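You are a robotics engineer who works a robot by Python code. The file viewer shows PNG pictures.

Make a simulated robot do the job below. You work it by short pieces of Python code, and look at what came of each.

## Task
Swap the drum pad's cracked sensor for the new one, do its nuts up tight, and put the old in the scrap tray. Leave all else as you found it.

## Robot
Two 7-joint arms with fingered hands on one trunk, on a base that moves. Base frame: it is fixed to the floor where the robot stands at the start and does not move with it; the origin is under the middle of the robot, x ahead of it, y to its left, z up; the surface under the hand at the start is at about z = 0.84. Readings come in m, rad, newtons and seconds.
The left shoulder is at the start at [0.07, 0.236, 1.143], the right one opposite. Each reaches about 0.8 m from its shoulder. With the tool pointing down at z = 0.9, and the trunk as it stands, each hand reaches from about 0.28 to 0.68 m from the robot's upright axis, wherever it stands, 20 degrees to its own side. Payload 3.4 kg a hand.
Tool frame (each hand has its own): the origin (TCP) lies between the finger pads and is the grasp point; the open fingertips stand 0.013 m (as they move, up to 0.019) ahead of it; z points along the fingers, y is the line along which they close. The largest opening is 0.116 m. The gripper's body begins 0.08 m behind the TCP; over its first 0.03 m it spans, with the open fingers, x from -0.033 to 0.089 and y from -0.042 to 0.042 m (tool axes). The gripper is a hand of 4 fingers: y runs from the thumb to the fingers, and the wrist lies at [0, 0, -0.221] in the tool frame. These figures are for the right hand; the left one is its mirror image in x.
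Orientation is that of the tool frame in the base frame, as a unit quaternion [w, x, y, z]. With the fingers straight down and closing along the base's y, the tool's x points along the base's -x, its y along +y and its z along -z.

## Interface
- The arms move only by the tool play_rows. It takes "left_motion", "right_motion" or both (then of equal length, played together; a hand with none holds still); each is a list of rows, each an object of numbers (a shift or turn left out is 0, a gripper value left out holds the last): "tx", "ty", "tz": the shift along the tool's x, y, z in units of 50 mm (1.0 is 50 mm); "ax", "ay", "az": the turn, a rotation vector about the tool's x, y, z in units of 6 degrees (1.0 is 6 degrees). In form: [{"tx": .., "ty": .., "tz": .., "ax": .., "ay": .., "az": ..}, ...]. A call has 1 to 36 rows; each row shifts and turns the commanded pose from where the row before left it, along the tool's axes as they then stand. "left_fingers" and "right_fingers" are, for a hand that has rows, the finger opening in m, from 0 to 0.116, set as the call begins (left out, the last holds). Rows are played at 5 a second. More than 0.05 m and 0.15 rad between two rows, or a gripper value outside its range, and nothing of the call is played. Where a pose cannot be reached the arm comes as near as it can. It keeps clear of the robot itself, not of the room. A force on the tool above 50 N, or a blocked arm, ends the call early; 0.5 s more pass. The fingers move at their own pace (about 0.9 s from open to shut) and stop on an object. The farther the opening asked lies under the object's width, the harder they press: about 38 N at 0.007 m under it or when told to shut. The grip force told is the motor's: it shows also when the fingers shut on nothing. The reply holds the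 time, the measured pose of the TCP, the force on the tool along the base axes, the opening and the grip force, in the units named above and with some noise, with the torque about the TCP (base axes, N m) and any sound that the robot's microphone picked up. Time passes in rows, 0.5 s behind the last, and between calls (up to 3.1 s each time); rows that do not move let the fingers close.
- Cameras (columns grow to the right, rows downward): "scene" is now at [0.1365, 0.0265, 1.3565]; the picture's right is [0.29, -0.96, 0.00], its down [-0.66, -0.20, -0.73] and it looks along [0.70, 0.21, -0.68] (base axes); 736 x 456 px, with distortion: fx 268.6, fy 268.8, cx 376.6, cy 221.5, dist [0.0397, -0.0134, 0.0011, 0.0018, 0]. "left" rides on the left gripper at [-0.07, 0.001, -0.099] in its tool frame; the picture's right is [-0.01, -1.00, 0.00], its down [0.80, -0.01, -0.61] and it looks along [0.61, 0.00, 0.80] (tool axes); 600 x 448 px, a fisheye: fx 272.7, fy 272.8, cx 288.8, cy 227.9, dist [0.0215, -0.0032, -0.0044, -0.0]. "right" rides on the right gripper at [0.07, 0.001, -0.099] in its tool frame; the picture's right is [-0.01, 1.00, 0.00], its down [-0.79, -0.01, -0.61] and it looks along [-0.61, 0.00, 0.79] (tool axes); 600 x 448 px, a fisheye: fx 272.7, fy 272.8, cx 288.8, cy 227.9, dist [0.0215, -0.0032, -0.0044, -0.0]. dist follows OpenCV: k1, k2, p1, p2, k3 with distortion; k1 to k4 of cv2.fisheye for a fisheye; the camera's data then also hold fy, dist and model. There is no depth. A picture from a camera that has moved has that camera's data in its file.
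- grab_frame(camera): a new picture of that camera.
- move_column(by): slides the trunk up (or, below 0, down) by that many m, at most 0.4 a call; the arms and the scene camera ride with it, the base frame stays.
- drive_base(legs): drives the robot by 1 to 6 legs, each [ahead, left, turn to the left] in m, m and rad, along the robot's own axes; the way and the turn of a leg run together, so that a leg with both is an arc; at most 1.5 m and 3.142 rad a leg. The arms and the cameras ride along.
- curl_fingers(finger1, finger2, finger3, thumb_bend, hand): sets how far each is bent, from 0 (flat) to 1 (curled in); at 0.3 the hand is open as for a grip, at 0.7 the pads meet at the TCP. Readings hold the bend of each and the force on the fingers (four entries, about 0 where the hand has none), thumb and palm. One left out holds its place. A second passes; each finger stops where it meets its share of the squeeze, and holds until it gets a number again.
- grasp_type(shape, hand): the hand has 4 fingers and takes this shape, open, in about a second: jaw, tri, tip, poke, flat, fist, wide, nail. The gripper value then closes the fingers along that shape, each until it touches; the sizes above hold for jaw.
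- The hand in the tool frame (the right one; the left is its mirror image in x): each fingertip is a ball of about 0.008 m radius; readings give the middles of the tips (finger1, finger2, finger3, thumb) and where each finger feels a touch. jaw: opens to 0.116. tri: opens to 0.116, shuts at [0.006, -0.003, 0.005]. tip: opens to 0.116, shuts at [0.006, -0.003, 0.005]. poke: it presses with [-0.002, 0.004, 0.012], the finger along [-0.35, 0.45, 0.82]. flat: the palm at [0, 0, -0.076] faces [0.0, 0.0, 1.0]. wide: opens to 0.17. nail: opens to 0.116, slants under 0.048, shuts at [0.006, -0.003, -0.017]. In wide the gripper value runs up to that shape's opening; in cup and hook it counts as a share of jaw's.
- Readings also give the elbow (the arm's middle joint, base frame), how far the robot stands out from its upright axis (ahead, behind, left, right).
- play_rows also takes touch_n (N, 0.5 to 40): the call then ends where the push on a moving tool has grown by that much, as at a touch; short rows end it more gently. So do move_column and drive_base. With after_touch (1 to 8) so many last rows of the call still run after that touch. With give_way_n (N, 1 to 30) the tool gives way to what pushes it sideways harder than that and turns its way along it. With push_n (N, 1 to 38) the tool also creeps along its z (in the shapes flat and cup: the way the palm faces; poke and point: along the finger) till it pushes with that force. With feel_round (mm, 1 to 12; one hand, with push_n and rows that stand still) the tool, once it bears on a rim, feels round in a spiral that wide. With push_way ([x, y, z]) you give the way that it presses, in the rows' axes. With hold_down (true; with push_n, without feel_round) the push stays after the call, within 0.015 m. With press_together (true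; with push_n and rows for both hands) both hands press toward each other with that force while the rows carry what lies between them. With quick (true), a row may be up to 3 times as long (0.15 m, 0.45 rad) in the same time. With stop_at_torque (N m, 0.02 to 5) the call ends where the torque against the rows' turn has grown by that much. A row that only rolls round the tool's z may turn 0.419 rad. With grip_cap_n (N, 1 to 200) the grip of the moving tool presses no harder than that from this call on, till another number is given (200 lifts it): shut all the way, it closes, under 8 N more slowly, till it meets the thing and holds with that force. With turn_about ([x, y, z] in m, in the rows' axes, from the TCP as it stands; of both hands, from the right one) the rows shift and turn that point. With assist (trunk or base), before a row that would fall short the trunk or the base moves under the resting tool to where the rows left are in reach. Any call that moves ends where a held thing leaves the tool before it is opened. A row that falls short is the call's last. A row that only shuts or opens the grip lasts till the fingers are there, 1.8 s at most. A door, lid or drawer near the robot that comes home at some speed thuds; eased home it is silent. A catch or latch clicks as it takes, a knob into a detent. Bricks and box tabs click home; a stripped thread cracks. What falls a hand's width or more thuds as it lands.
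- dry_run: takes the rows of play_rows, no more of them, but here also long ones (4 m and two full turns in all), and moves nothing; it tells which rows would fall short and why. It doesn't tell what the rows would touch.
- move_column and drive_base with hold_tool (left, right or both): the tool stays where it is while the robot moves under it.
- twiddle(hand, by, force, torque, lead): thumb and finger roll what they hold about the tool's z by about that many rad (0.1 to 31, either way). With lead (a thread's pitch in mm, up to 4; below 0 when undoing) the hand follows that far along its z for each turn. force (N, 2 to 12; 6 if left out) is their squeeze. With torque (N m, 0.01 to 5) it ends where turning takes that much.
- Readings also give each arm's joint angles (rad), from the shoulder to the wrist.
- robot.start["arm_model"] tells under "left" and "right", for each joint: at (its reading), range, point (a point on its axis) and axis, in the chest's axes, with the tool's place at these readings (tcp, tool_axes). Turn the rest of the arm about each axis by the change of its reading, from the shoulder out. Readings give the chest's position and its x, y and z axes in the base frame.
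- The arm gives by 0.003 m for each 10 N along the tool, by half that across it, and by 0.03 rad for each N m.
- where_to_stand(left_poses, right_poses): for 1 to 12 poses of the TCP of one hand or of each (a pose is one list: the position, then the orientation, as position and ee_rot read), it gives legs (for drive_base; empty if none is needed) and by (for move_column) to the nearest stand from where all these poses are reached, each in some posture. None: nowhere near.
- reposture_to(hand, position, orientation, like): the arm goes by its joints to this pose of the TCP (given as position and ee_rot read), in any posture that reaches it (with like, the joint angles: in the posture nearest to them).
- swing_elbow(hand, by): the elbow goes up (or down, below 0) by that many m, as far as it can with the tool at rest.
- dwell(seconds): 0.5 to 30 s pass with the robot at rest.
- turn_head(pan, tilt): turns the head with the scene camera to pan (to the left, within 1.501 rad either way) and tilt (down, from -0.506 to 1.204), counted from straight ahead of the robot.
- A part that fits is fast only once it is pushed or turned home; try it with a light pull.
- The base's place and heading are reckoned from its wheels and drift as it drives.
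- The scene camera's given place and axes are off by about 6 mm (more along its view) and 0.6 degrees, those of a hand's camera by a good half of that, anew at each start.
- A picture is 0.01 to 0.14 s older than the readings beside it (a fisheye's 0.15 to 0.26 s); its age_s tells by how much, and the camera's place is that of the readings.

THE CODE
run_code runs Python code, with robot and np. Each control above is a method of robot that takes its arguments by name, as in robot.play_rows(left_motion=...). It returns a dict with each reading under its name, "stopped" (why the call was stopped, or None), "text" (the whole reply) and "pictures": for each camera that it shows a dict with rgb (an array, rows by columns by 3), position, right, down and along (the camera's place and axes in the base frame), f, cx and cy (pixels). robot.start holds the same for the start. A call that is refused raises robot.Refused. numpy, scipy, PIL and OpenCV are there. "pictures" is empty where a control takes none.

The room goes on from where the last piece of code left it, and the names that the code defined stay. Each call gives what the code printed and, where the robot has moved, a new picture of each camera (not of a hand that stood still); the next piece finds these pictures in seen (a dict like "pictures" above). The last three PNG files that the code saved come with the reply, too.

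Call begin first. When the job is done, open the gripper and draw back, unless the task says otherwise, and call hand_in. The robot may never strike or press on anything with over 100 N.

Request:
begin()

```text
The code runs in /workdir/runs/start0.
time_s: 0.0
left_position: [0.3466, 0.325, 0.9574]
left_ee_rot: [-0.001, -0.001, 1.0, -0.001]
left_force: [-0.7, -0.6, 0.3]
left_torque: [0.0, 0.0, -0.02]
left_opening: 0.116
left_grasp_force: 0.0
left_shape: jaw
left_bend: [0.3, 0.3, 0.3, 0.3]
left_finger forces: [0.1, 0.1, 0.0, 0.1, 0.0, 0.0]
left_fingertips: [[-0.0187, 0.0655, 0.0049], [0.0193, 0.0655, 0.0055], [0.0181, -0.066, 0.0055], [-0.0186, -0.066, 0.0049]]
left_joint angles: [0.003, 1.838, 0.042, 2.297, -1.34, 1.426, -0.857]
left_elbow: [0.0993, 0.5003, 1.2171]
right_position: [0.4115, -0.0105, 1.066]
right_ee_rot: [-0.001, 0.0, 1.0, -0.001]
right_force: [0.0, -0.4, -0.1]
right_torque: [-0.03, 0.03, -0.04]
right_opening: 0.116
right_grasp_force: 0.0
right_shape: jaw
right_bend: [0.3, 0.3, 0.3, 0.3]
right_finger forces: [0.0, 0.0, 0.0, 0.0, 0.1, 0.1]
right_fingertips: [[0.0184, 0.0654, 0.004], [-0.0189, 0.0667, 0.0051], [-0.0199, -0.0667, 0.0051], [0.0184, -0.0654, 0.005]]
right_joint angles: [2.154, 0.321, -1.766, 1.665, -1.025, 1.531, 2.847]
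right_elbow: [0.2969, -0.2976, 1.2861]
trunk travel left (down, up): [-0.65, 0.29]
robot x, y, heading: [-0.0022, -0.0022, -0.004]
stands out: [0.456, 0.263, 0.575, 0.357]
chest position: [0.0031, 0.002, 1.144]
chest axes: [[1.0, 0.0, -0.0022], [0.0, 1.0, -0.0012], [0.0022, 0.0012, 1.0]]
head pan, tilt: [0.29, 0.75]
at 0 s; pictures: scene, right, left
```

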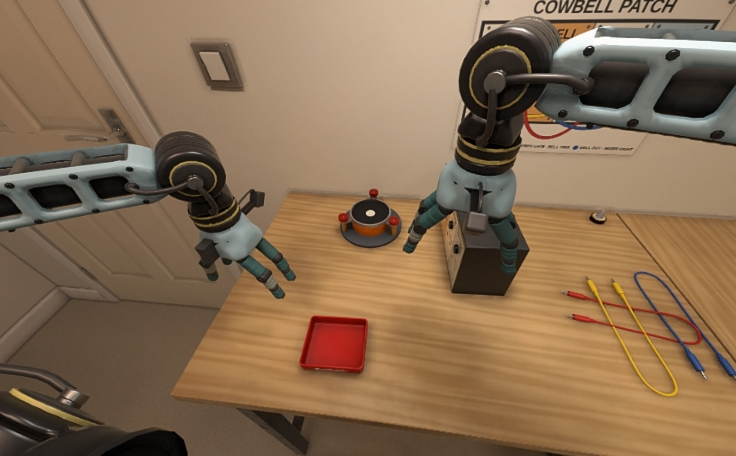

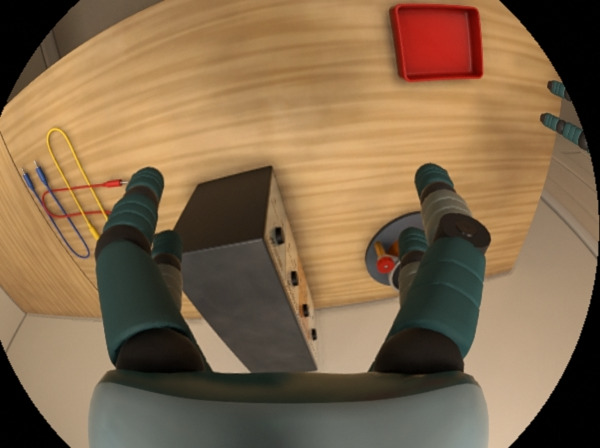

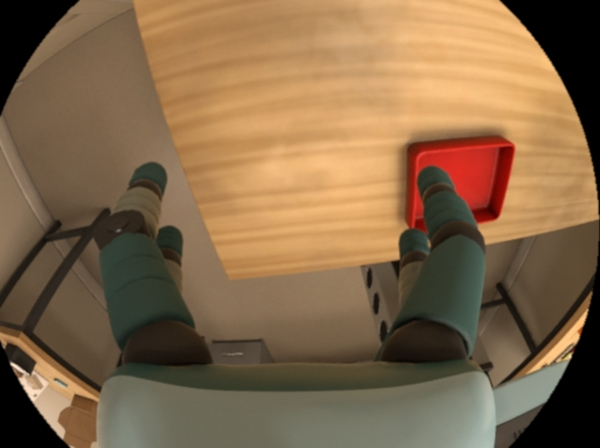

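```python
from PIL import Image
import cv2, json
print(robot.start.keys())
P=robot.start['pictures']
for k,v in P.items():
    print(k,{a:(b if a!='rgb' else b.shape) for a,b in v.items()})
def crop(pic,box,s,name):
    im=Image.fromarray(pic['rgb']).crop(box)
    im=im.resize((int(im.width*s),int(im.height*s)),Image.LANCZOS); im.save(name)
crop(P['scene'],(310,160,450,270),7,'a.png')
crop(P['scene'],(0,0,736,456),2,'b.png')
print(robot.start['arm_model'])
```

```text
dict_keys(['stopped', 'text', 'time_s', 'left_position', 'left_ee_rot', 'left_force', 'left_torque', 'left_opening', 'left_grasp_force', 'left_shape', 'left_bend', 'left_finger forces', 'left_fingertips', 'left_joint angles', 'left_elbow', 'right_position', 'right_ee_rot', 'right_force', 'right_torque', 'right_opening', 'right_grasp_force', 'right_shape', 'right_bend', 'right_finger forces', 'right_fingertips', 'right_joint angles', 'right_elbow', 'trunk travel left (down, up)', 'robot x, y, heading', 'stands out', 'chest position', 'chest axes', 'head pan, tilt', 'pictures', 'arm_model'])
scene {'position': array([0.1365, 0.0265, 1.3565]), 'right': array([ 2.854e-01, -9.584e-01,  5.000e-04]), 'down': array([-0.655 , -0.1955, -0.7299]), 'along': array([ 0.6996,  0.208 , -0.6835]), 'f': 268.6, 'cx': 376.6, 'cy': 221.5, 'fy': 268.8, 'dist': array([ 0.0397, -0.0134,  0.0011,  0.0018,  0.    ]), 'model': 'radial', 'age_s': 0.12, 'rgb': (456, 736, 3)}
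right {'position': array([ 0.3402, -0.0091,  1.1662]), 'right': array([ 9.3e-03,  1.0e+00, -4.0e-04]), 'down': array([ 0.7959, -0.0072,  0.6053]), 'along': array([ 0.6052, -0.0059, -0.796 ]), 'f': 272.7, 'cx': 288.8, 'cy': 227.9, 'fy': 272.8, 'dist': array([ 0.0215, -0.0032, -0.0044, -0.    ]), 'model': 'fisheye', 'age_s': 0.203, 'rgb': (448, 600, 3)}
left {'position': array([0.4169, 0.3263, 1.0554]), 'right': array([ 0.0092, -1.    ,  0.001 ]), 'down': array([-0.7955, -0.0067,  0.6059]), 'along': array([-0.6059, -0.0063, -0.7955]), 'f': 272.7, 'cx': 288.8, 'cy': 227.9, 'fy': 272.8, 'dist': array([ 0.0215, -0.0032, -0.0044, -0.    ]), 'model': 'fisheye', 'age_s': 0.179, 'rgb': (448, 600, 3)}
{'left': {'at': [0.00384, 1.8387, 0.04102, 2.2965, -1.34041, 1.42646, -0.85661], 'range': [[-1.15192, 2.96706], [-0.40143, 2.56563], [-2.56563, 2.56563], [0.03491, 2.51327], [-2.86234, 2.86234], [-2.00713, 2.00713], [-3.00197, 3.00197]], 'point': [[0.0675, 0.1678, 0.0004], [0.0675, 0.2347, 0.0005], [0.0674, 0.3138, 0.0223], [0.0957, 0.4981, 0.0745], [0.1873, 0.4556, 0.0673], [0.3418, 0.3219, 0.0379], [0.342, 0.322, -0.0171]], 'axis': [[0.0, -1.0, -0.0012], [1.0, 0.0, 0.006], [0.0016, -0.964, -0.2658], [0.0469, 0.2656, -0.9629], [-0.7483, 0.6479, 0.1423], [0.6549, 0.7557, 0.0032], [-0.0033, -0.0014, 1.0]], 'slides': [False, False, False, False, False, False, False], 'tcp': [0.3425, 0.3222, -0.1835], 'tool_axes': [[-1.0, -0.0001, -0.0033], [-0.0002, 1.0, 0.0014], [0.0033, 0.0014, -1.0]]}, 'right': {'at': [2.15304, 0.32149, -1.76592, 1.6647, -1.02364, 1.52978, 2.84733], 'range': [[-1.15192, 2.96706], [-0.40143, 2.56563], [-2.56563, 2.56563], [0.03491, 2.51327], [-2.86234, 2.86234], [-2.00713, 2.00713], [-3.00197, 3.00197]], 'point': [[0.0675, -0.1706, 0.0], [0.0675, -0.2375, 0.0], [0.1324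, -0.2634, 0.0429], [0.2944, -0.2974, 0.1433], [0.3461, -0.211, 0.1545], [0.4059, -0.0137, 0.1465], [0.4061, -0.0136, 0.0915]], 'axis': [[0.0, -1.0, -0.0012], [0.5517, 0.001, -0.834], [0.7913, -0.3167, 0.5231], [-0.4901, 0.183, 0.8522], [0.2898, 0.9563, -0.0387], [-0.957, 0.2899, -0.0022], [0.0027, 0.0015, -1.0]], 'slides': [False, False, False, False, False, False, False], 'tcp': [0.4065, -0.0133, -0.0749], 'tool_axes': [[-1.0, -0.0002, -0.0027], [-0.0002, 1.0, 0.0015], [0.0027, 0.0015, -1.0]]}}
at 0 s; pictures: a.png, b.png
```

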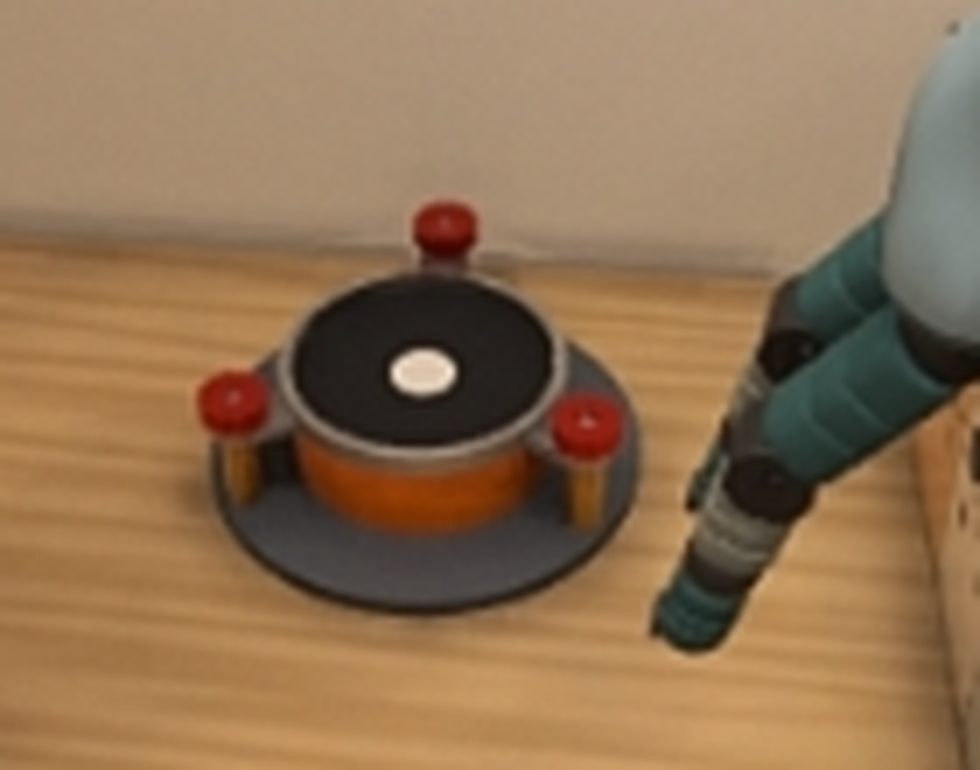

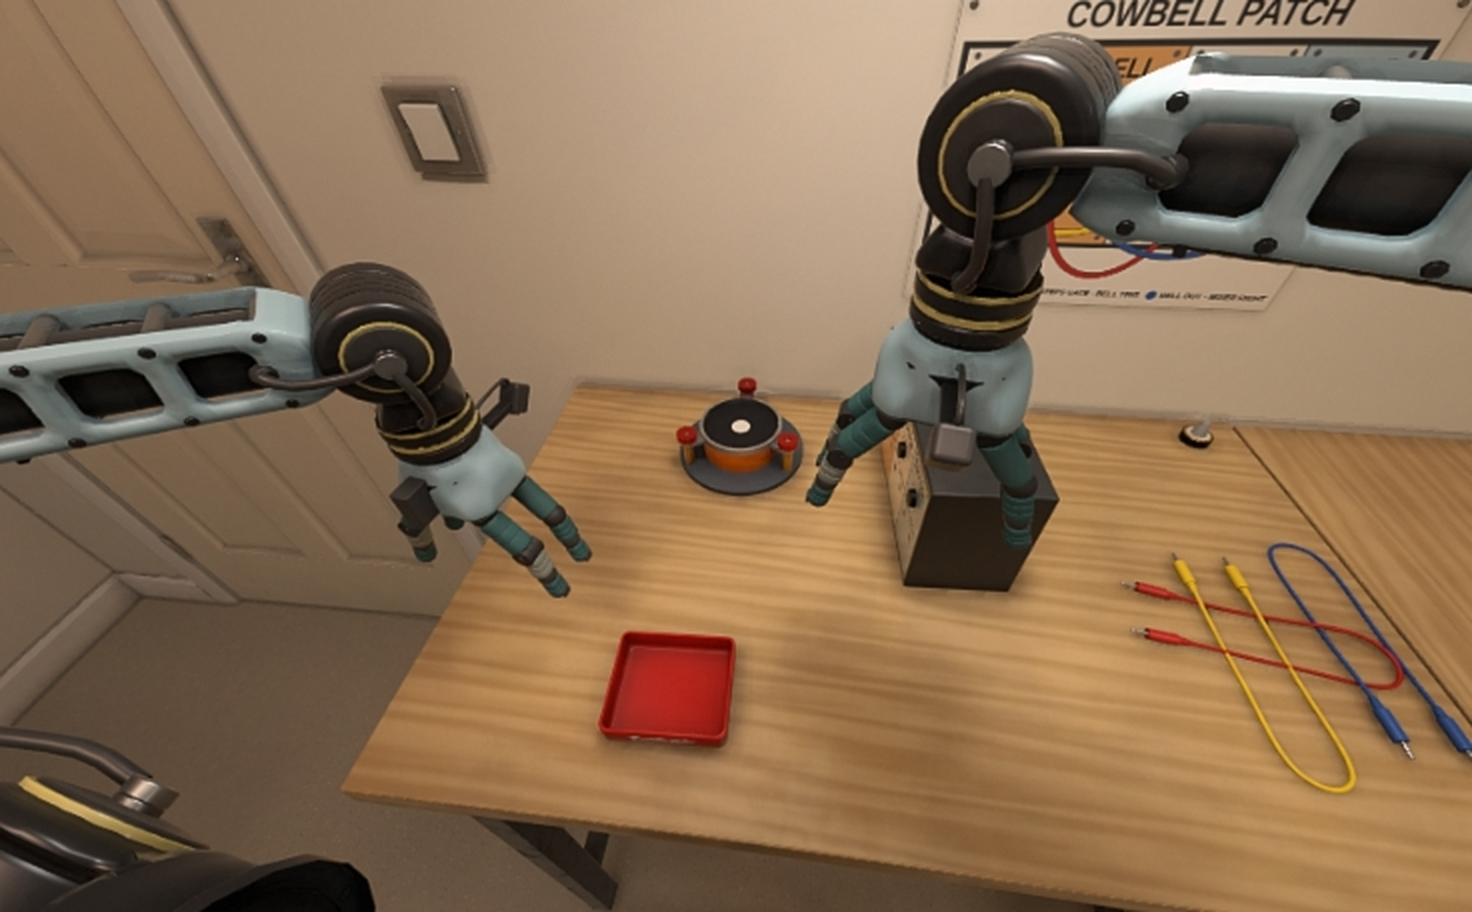

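```python
from scipy.spatial.transform import Rotation as Rot
def ray(pic,u,v):
    K=np.array([[pic['f'],0,pic['cx']],[0,pic.get('fy',pic['f']),pic['cy']],[0,0,1.]])
    pt=np.array([[[u,v]]],float)
    if pic['model']=='fisheye':
        x,y=cv2.fisheye.undistortPoints(pt,K,np.array(pic['dist'],float).reshape(4,1))[0,0]
    else:
        x,y=cv2.undistortPoints(pt,K,np.array(pic['dist'],float))[0,0]
    d=x*np.array(pic['right'])+y*np.array(pic['down'])+np.array(pic['along'])
    return np.array(pic['position']),d/np.linalg.norm(d)
def onz(pic,u,v,z):
    o,d=ray(pic,u,v); return o+d*(z-o[2])/d[2]
def proj(pic,p):
    p=np.atleast_2d(np.array(p,float))-np.array(pic['position'])
    c=np.stack([p@pic['right'],p@pic['down'],p@pic['along']],1)
    K=np.array([[pic['f'],0,pic['cx']],[0,pic.get('fy',pic['f']),pic['cy']],[0,0,1.]])
    if pic['model']=='fisheye':
        r=np.hypot(c[:,0],c[:,1]); th=np.arctan2(r,c[:,2]); k=pic['dist']
        td=th*(1+k[0]*th**2+k[1]*th**4+k[2]*th**6+k[3]*th**8); s=td/np.maximum(r,1e-12)
        return np.stack([K[0,0]*c[:,0]*s+K[0,2],K[1,1]*c[:,1]*s+K[1,2]],1)
    uv,_=cv2.projectPoints(c.reshape(-1,1,3),np.zeros(3),np.zeros(3),K,np.array(pic['dist'],float))
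    return uv[:,0]
def tri(obs):
    A=np.zeros((3,3));b=np.zeros(3); R=[]
    for pic,u,v in obs:
        o,d=ray(pic,u,v); M=np.eye(3)-np.outer(d,d); A+=M;b+=M@o; R.append((o,M))
    p=np.linalg.solve(A,b)
    return p,[round(float(np.linalg.norm(M@(p-o))),4) for o,M in R]
S0=P['scene']
for n,(u,v) in dict(pad=(370.5,229),tray=(334,345),new=(598,219),tc=(172,396),tb=(289,192),box1=(452,293),box2=(505,294)).items():
    print(n,onz(S0,u,v,0.84).round(3))
print(tri([(S0,393.8,220.5),(P['right'],386,264)]))
r=robot.turn_head(pan=-0.5,tilt=0.6)
S1=robot.grab_frame(camera='scene')['pictures']['scene']
crop(S1,(0,0,736,456),2,'a.png')
r=robot.turn_head(pan=-1.2,tilt=0.6)
S2=robot.grab_frame(camera='scene')['pictures']['scene']
crop(S2,(0,0,736,456),2,'b.png')
r=robot.turn_head(pan=0.0,tilt=0.7)
```

```text
pad [0.632 0.191 0.84 ]
tray [0.318 0.164 0.84 ]
new [ 0.851 -0.402  0.84 ]
tc [0.169 0.387 0.84 ]
tb [0.717 0.49  0.84 ]
box1 [ 0.494 -0.039  0.84 ]
box2 [ 0.525 -0.148  0.84 ]
(array([0.59637172, 0.12069296, 0.91721572]), [0.0034, 0.0034])
at 5 s; pictures: scene, a.png, b.png
```

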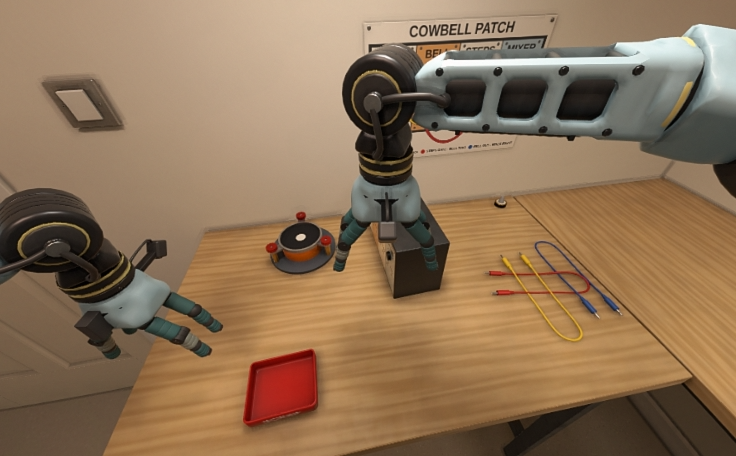

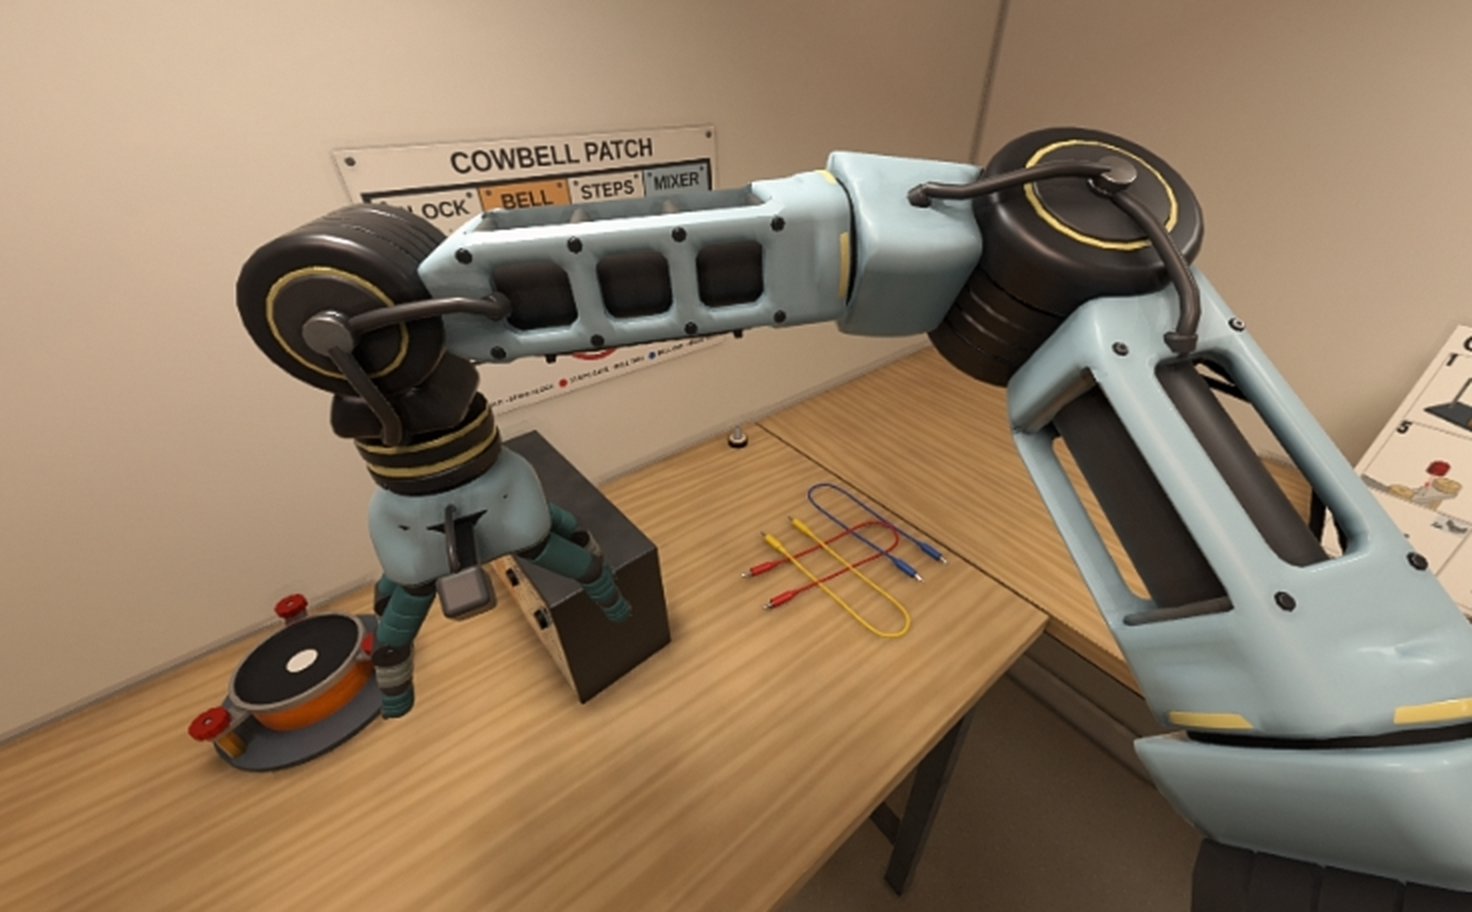

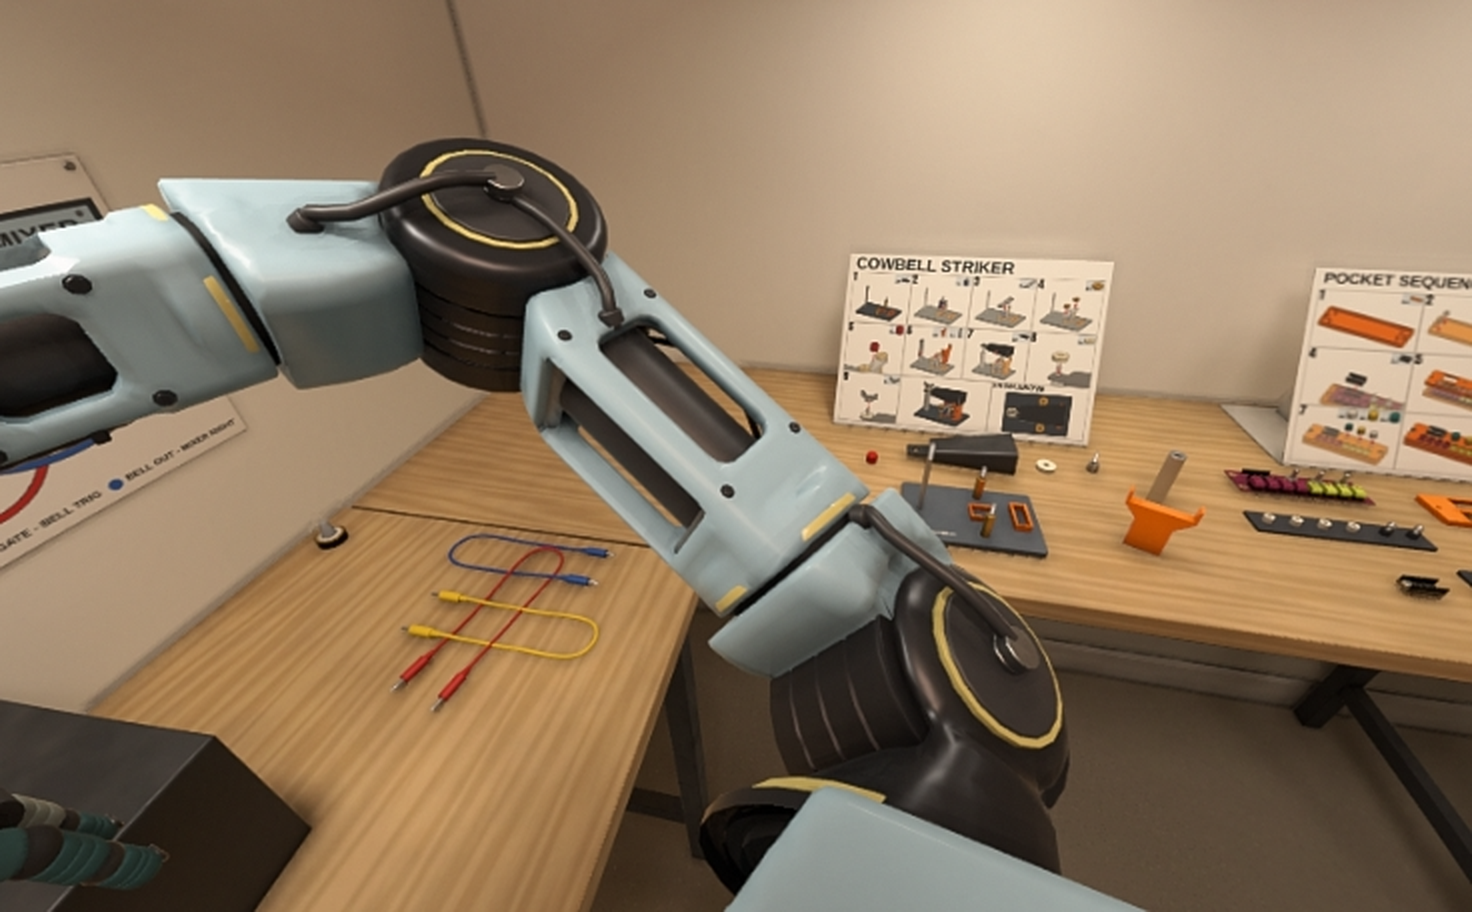

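```python
r=robot.turn_head(pan=1.3,tilt=0.6)
S3=robot.grab_frame(camera='scene')['pictures']['scene']
crop(S3,(0,0,736,456),2,'a.png')
r=robot.turn_head(pan=0.2,tilt=1.2)
S4=robot.grab_frame(camera='scene')['pictures']['scene']
crop(S4,(0,0,736,456),2,'b.png')
crop(S2,(135,240,195,290),14,'c.png')
r=robot.turn_head(pan=0.2,tilt=0.75)
```

```text
at 10 s; pictures: scene, a.png, b.png, c.png
```

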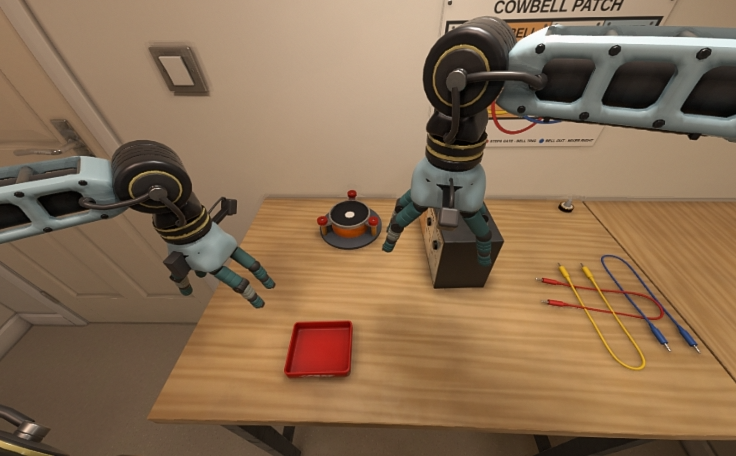

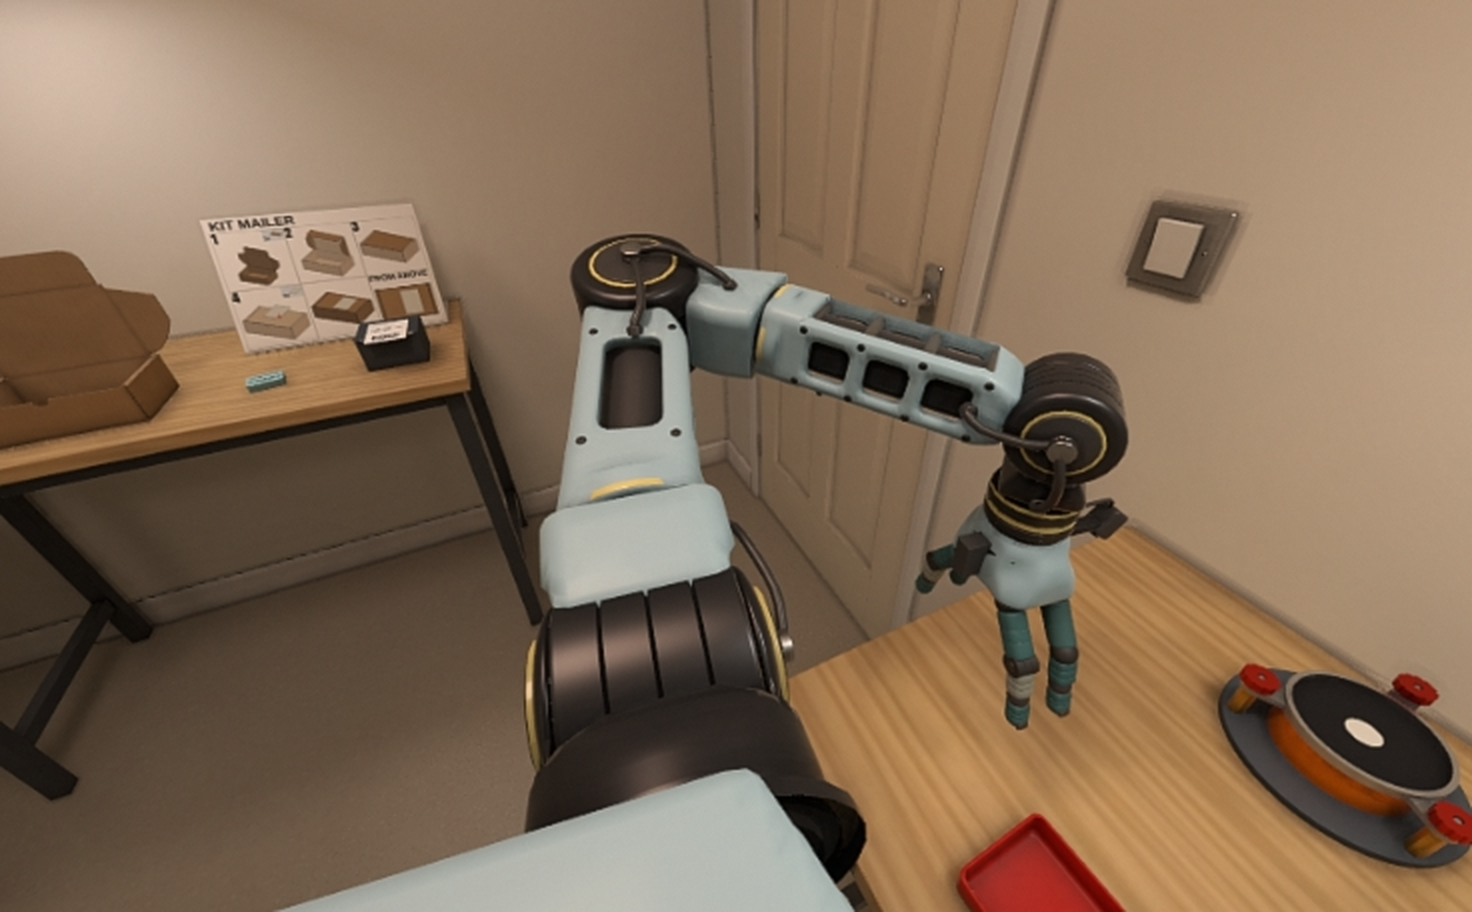

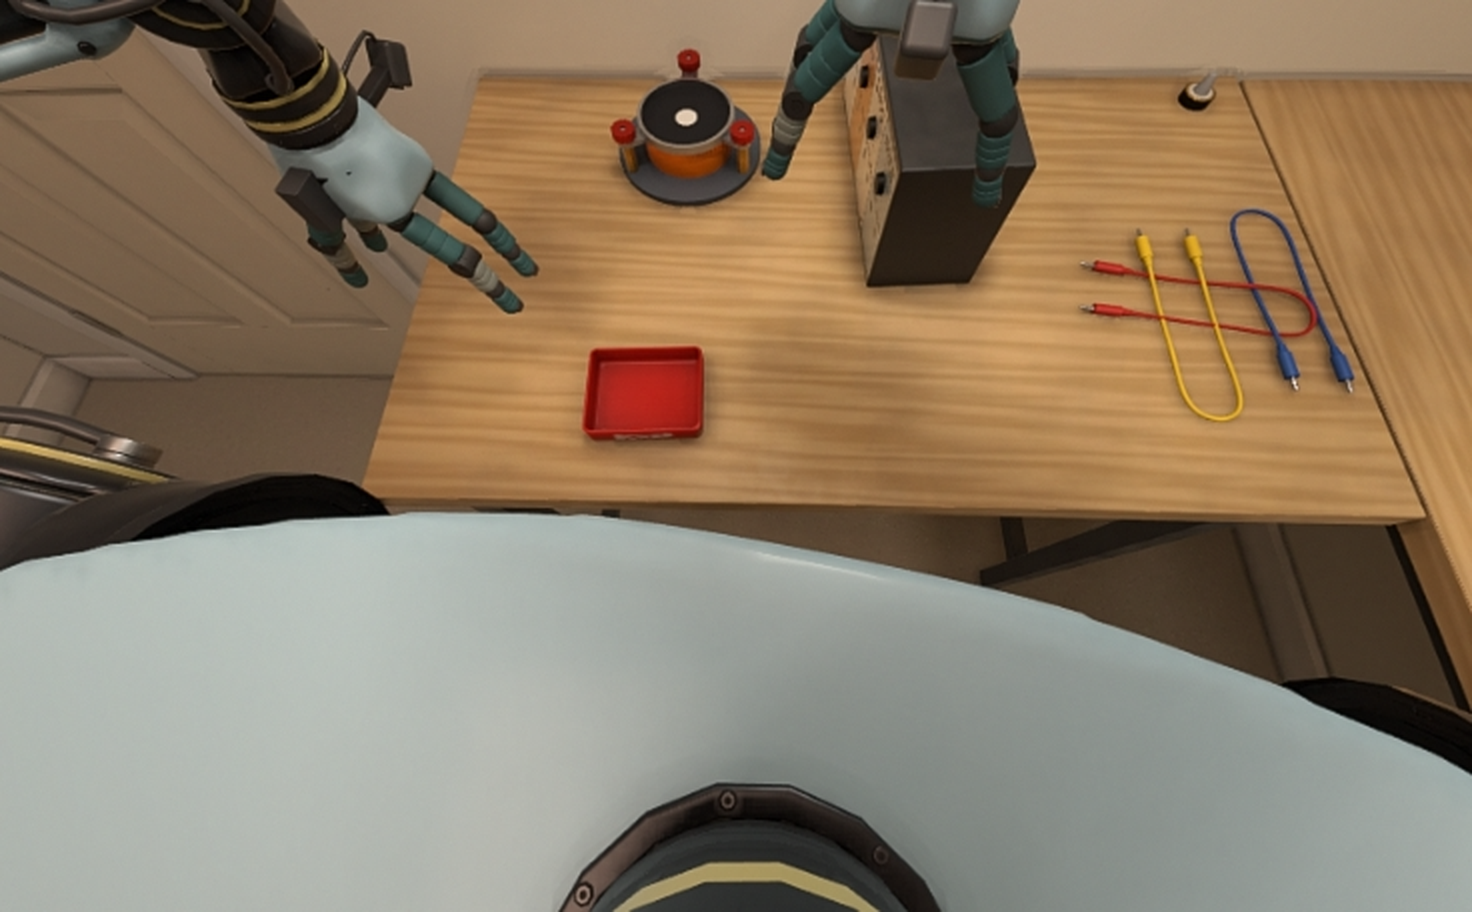

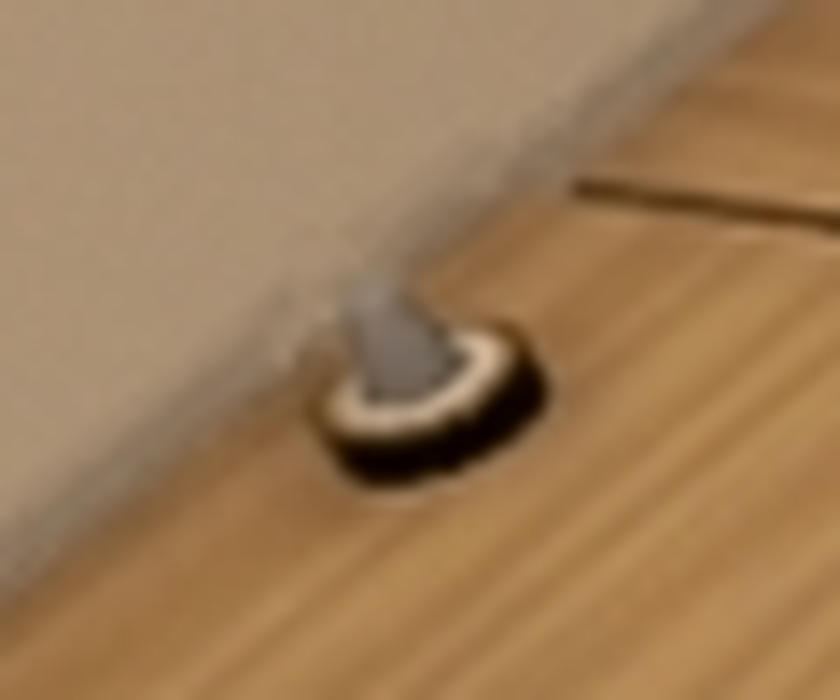

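```python
ST=dict(robot.start)
def upd(r):
    for k,v in r.items():
        if k not in('pictures',): ST[k]=v
    return r
def q2R(q): return Rot.from_quat([q[1],q[2],q[3],q[0]]).as_matrix()
def R2q(R):
    x,y,z,w=Rot.from_matrix(R).as_quat(); return [float(w),float(x),float(y),float(z)]
def pose(h): return np.array(ST[h+'_position'],float),q2R(ST[h+'_ee_rot'])
def Rz(a): return Rot.from_euler('z',a,degrees=True).as_matrix()
RD=np.diag([-1.,1,-1])
def down(yaw): return Rz(yaw)@RD
def mkrows(p0,R0,p1,R1,step=0.03,astep=0.12,n=None):
    rv=Rot.from_matrix(R0.T@R1).as_rotvec()
    if n is None: n=int(max(1,np.ceil(np.linalg.norm(p1-p0)/step),np.ceil(np.linalg.norm(rv)/astep)))
    rows=[];R=R0.copy();dR=Rot.from_rotvec(rv/n).as_matrix()
    for i in range(n):
        t=R.T@((p1-p0)/n)/0.05; a=np.degrees(rv/n)/6
        rows.append(dict(tx=float(t[0]),ty=float(t[1]),tz=float(t[2]),ax=float(a[0]),ay=float(a[1]),az=float(a[2])))
        R=R@dR
    return rows
def yawof(R): return float(np.degrees(np.arctan2(-R[1,0],-R[0,0])))
def show(h,r=None):
    p,R=pose(h)
    s=f"{h} t={ST['time_s']} p={p.round(4)} yaw={yawof(R):.1f} z={R[:,2].round(3)} F={ST[h+'_force']} T={ST[h+'_torque']} open={ST[h+'_opening']} g={ST[h+'_grasp_force']} j={ST[h+'_joint angles']}"
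    if r is not None:
        if r.get('stopped'): s+=f" STOP:{r['stopped']}"
        ex=[l for l in r['text'].split('\n') if not any(l.startswith(k) for k in robot.start.keys())]
        if ex: s+=' | '+' / '.join(ex)
    print(s)
def play(h,rows,fingers=None,quiet=False,**kw):
    a={h+'_motion':rows}
    if fingers is not None: a[h+'_fingers']=float(fingers)
    r=upd(robot.play_rows(**a,**kw))
    if not quiet or r.get('stopped'): show(h,r)
    return r
def move(h,p=None,R=None,step=0.03,astep=0.12,fingers=None,quiet=False,**kw):
    p0,R0=pose(h)
    p=p0 if p is None else np.array(p,float); R=R0 if R is None else R
    rows=mkrows(p0,R0,p,R,step,astep)
    for i in range(0,len(rows),36):
        r=play(h,rows[i:i+36],fingers,quiet,**kw)
        if r.get('stopped'): break
    return r
def dry(h,p,R):
    p0,R0=pose(h)
    rows=mkrows(p0,R0,np.array(p,float),R,0.045,0.14)
    r=robot.dry_run(**{h+'_motion':rows[:36]}); print(r['text']); return r
def grab(c):
    r=robot.grab_frame(camera=c); return r['pictures'][c]
upd(robot.dwell(seconds=0.5))
R=Rot.from_euler('y',25,degrees=True).as_matrix()@RD
print(R[:,2])
dry('left',[0.30,0.42,1.0],R)
print(robot.where_to_stand(left_poses=[[0.70,0.2,0.93]+R2q(down(180)),[0.70,0.2,1.0]+R2q(down(180))])['text'])
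print(robot.where_to_stand(right_poses=[[0.85,-0.4,0.86]+R2q(down(0))])['text'])
```

```text
[-0.42261826  0.         -0.90630779]
every row is in reach
left fingertips at the last pose, as now bent (base frame): [[0.315, 0.485, 0.988], [0.281, 0.485, 1.004], [0.28, 0.353, 1.004], [0.315, 0.353, 0.988]]
legs: [[0.225, 0.0, 0.0]]
by: 0.0
legs: [[0.225, -0.15, 0.0], [0.0, 0.0, 0.524]]
by: 0.0
at 10 s; pictures: scene
```

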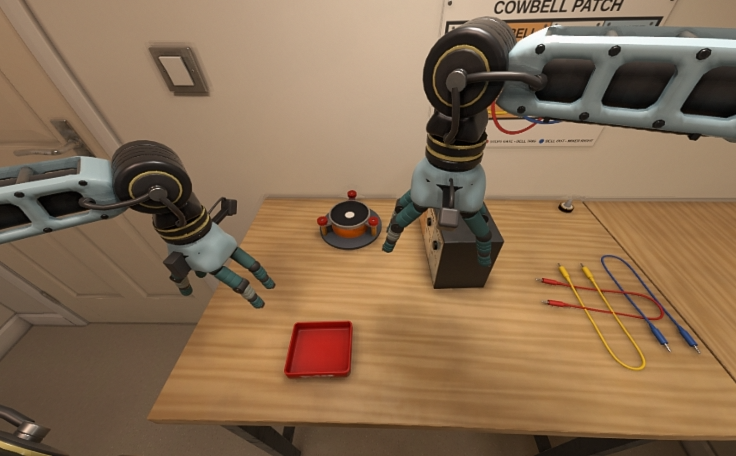

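```python
r=move('left',[0.22,0.52,1.0],down(65))
L1=grab('left'); crop(L1,(0,0,600,448),2,'a.png')
```

```text
left t=13.0 p=[0.2216 0.5195 1.0006] yaw=64.8 z=[ 0.006  0.006 -1.   ] F=[-0.3, -0.3, -0.5] T=[-0.02, -0.05, 0.03] open=0.116 g=0.0 j=[0.929, 2.416, -1.033, 2.143, -1.141, 1.377, -0.625] | left joints allow a turn about the tool's z of: [2.443, -3.665]
at 13 s; pictures: scene, left, a.png
```

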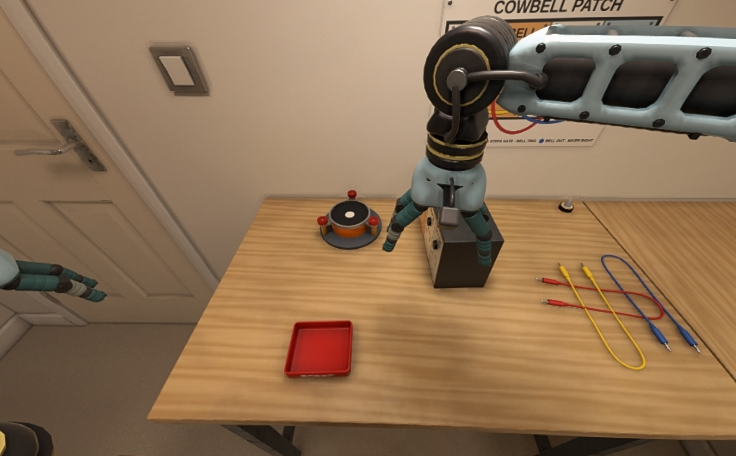

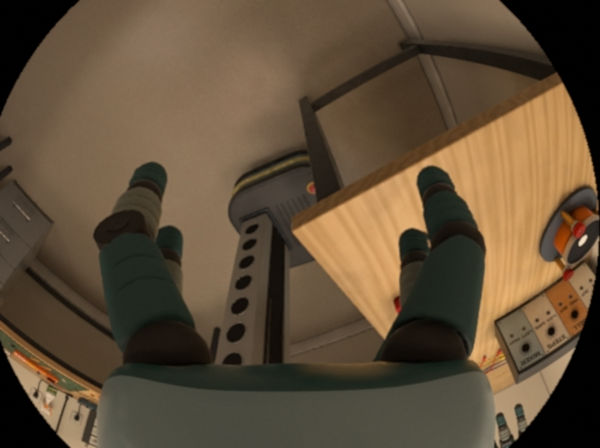

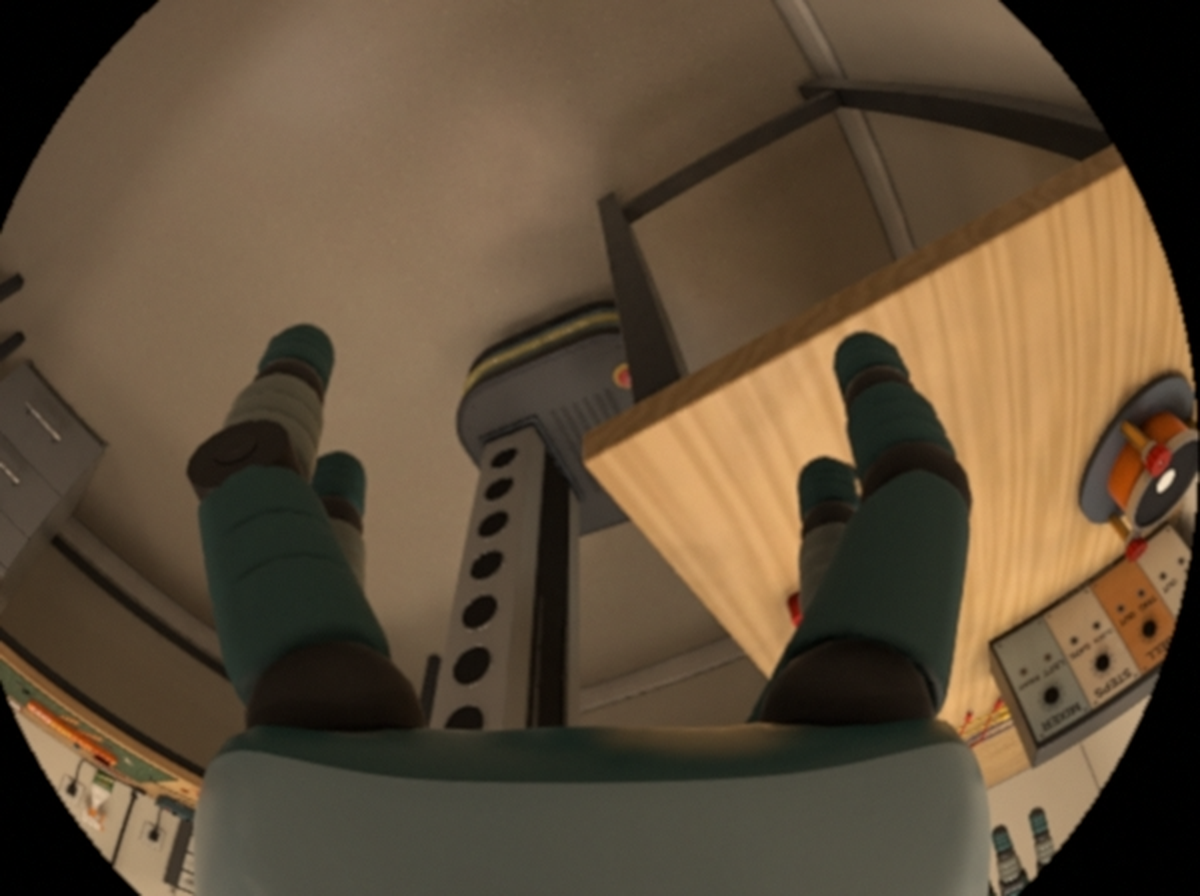

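```python
a=np.radians(10.6);U=np.array([np.cos(a),np.sin(a),0]);V=np.array([-np.sin(a),np.cos(a),0])
def uv(p): return np.array([p@U,p@V,p[2]]).round(3)
for n,(u,v,z) in dict(legfoot=(608,200,0),legfoot2=(810,90,0),corner=(585,460,0.84),colbase1=(537,420,0.25),colbase2=(582,497,0.25),colbase3=(483,440,0.25),baseL=(600,305,0.1),baseL2=(480,355,0.1),baseR=(590,533,0.25),stop=(625,376,0.25)).items():
    p=onz(L1,u/2,v/2,z); print(n,p.round(3),uv(p))
for n,(u,v,z) in dict(rleg=(1070,868,0),rleg2=(982,583,0),fr=(1424,518,.84),br=(1241,82,.84),bl=(480,76,.84),fl=(365,495,.84),new=(1196,98,0.845)).items():
    p=onz(S4,u/2,v/2,z); print(n,p.round(3),uv(p))
p=onz(S1,897/2,893/2,0);print('leg',p,uv(p))
p=onz(S2,698/2,856/2,0);print('leg',p,uv(p))
p=onz(S2,1100/2,635/2,0.84);print('side',p,uv(p))
```

```text
legfoot [0.225 0.378 0.   ] [0.291 0.33  0.   ]
legfoot2 [0.69 0.45 0.  ] [0.761 0.316 0.   ]
corner [0.173 0.401 0.84 ] [0.244 0.363 0.84 ]
colbase1 [-0.048  0.11   0.25 ] [-0.026  0.117  0.25 ]
colbase2 [-0.05  -0.098  0.25 ] [-0.067 -0.087  0.25 ]
colbase3 [-0.163  0.113  0.25 ] [-0.139  0.141  0.25 ]
baseL [0.131 0.214 0.1  ] [0.168 0.186 0.1  ]
baseL2 [-0.134  0.218  0.1  ] [-0.092  0.239  0.1  ]
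baseR [-0.078 -0.201  0.25 ] [-0.113 -0.184  0.25 ]
stop [0.136 0.128 0.25 ] [0.157 0.101 0.25 ]
rleg [-0.148 -0.679 -0.   ] [-0.27  -0.641 -0.   ]
rleg2 [ 0.369 -0.489  0.   ] [ 0.273 -0.549  0.   ]
fr [ 0.342 -0.546  0.84 ] [ 0.236 -0.6    0.84 ]
br [ 0.889 -0.449  0.84 ] [ 0.791 -0.605  0.84 ]
bl [0.714 0.493 0.84 ] [0.792 0.353 0.84 ]
fl [0.171 0.389 0.84 ] [0.239 0.351 0.84 ]
new [ 0.842 -0.389  0.845] [ 0.756 -0.537  0.845]
leg [ 0.34934436 -0.49052807  0.        ] [ 0.253 -0.546  0.   ]
leg [ 0.36118682 -0.4763864   0.        ] [ 0.267 -0.535  0.   ]
side [-0.13961797 -0.59364814  0.84      ] [-0.246 -0.558  0.84 ]
at 13 s; pictures: none, as the robot has not moved
```

```python
Rt=down(65)@Rot.from_euler('y',35,degrees=True).as_matrix()
print(Rt[:,2])
dry('left',[0.20,0.46,1.0],Rt)
r=move('left',[0.20,0.46,1.0],Rt)
L2=grab('left'); crop(L2,(0,0,600,448),2,'a.png')
```

```text
[-0.24240388 -0.51983679 -0.81915204]
every row is in reach
left fingertips at the last pose, as now bent (base frame): [[0.144, 0.499, 0.986], [0.131, 0.471, 1.008], [0.251, 0.416, 1.008], [0.264, 0.444, 0.986]]
left t=15.5 p=[0.1986 0.4607 0.9992] yaw=64.9 z=[-0.248 -0.523 -0.815] F=[0.5, 0.3, -0.2] T=[0.01, -0.01, -0.01] open=0.116 g=0.1 j=[0.845, 2.21, -1.091, 1.883, -0.754, 1.737, -0.724] | left joints allow a turn about the tool's z of: [2.443, -4.189]
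at 16 s; pictures: scene, left, a.png
```

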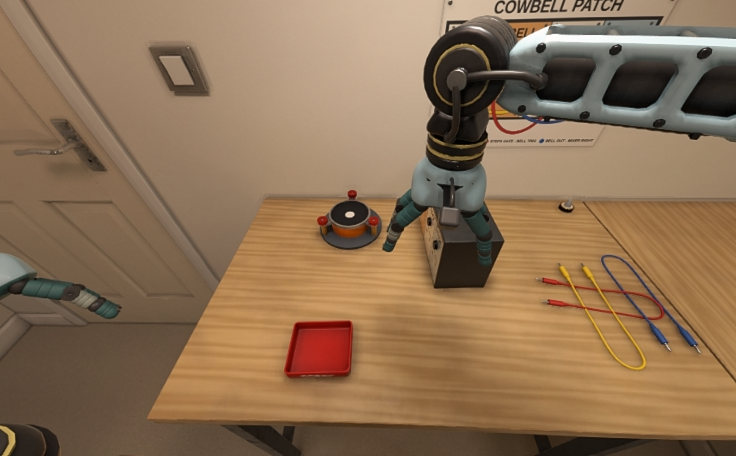

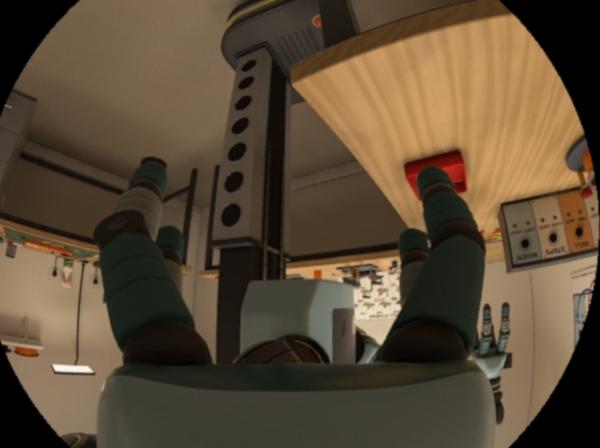

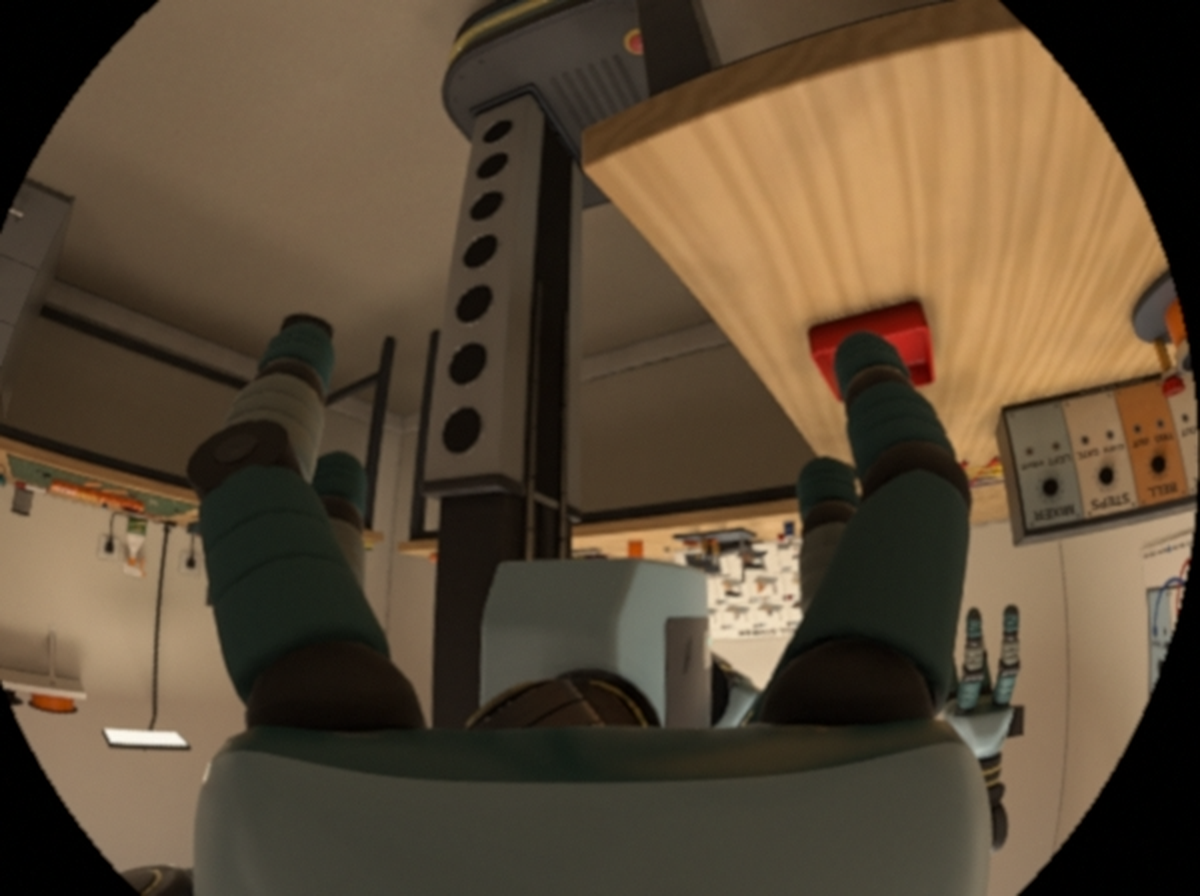

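```python
r=move('left',[0.30,0.33,1.06],down(100))
r=move('left',[0.33,0.28,1.06],down(180))
r=move('right',[0.36,-0.22,1.08],down(0))
r=upd(robot.drive_base(legs=[[0.02,-0.10,0.185]]))
print(r['stopped'],r['robot x, y, heading'],r['stands out'])
r=upd(robot.drive_base(legs=[[0.17,0.0,0.0]]))
print(r['stopped'],r['robot x, y, heading'],r['stands out'])
show('left',r);show('right')
r=upd(robot.turn_head(pan=0.05,tilt=0.85))
```

```text
left t=17.8 p=[0.2981 0.3294 1.0621] yaw=100.2 z=[-0.004  0.001 -1.   ] F=[-0.2, -0.2, 0.4] T=[-0.03, -0.02, 0.0] open=0.116 g=0.2 j=[0.449, 2.306, -0.147, 2.327, -0.827, 1.4, 0.639] | left joints allow a turn about the tool's z of: [3.84, -2.443]
left t=20.8 p=[0.3313 0.2804 1.0608] yaw=-180.0 z=[ 0.01  -0.004 -1.   ] F=[0.5, 0.0, 0.2] T=[-0.01, 0.04, 0.02] open=0.116 g=0.1 j=[0.155, 2.311, 0.155, 2.278, -0.803, 1.328, 2.183] | left joints allow a turn about the tool's z of: [5.411, -0.873]
right t=23.4 p=[ 0.3614 -0.2213  1.079 ] yaw=-0.0 z=[-0.004 -0.002 -1.   ] F=[-0.3, -0.2, -0.4] T=[0.02, -0.01, 0.02] open=0.116 g=0.1 j=[2.262, 1.093, -1.78, 2.133, -1.086, 1.749, 2.621] | right joints allow a turn about the tool's z of: [0.349, -5.76]
None [0.0311, -0.0917, 0.187] [0.409, 0.263, 0.51, 0.535]
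None [0.1966, -0.0629, 0.185] [0.407, 0.263, 0.512, 0.533]
left t=27.3 p=[0.468  0.2724 1.0605] yaw=-169.4 z=[ 0.008  0.001 -1.   ] F=[0.4, 0.0, -0.8] T=[-0.01, -0.02, -0.03] open=0.116 g=0.0 j=[0.15, 2.313, 0.157, 2.276, -0.803, 1.328, 2.182]
right t=27.3 p=[ 0.5892 -0.2144  1.08  ] yaw=10.8 z=[ 0.  0. -1.] F=[-0.1, -0.4, -0.5] T=[-0.02, -0.01, 0.0] open=0.116 g=0.0 j=[2.265, 1.096, -1.778, 2.136, -1.084, 1.752, 2.623]
at 28 s; pictures: scene, right, left
```

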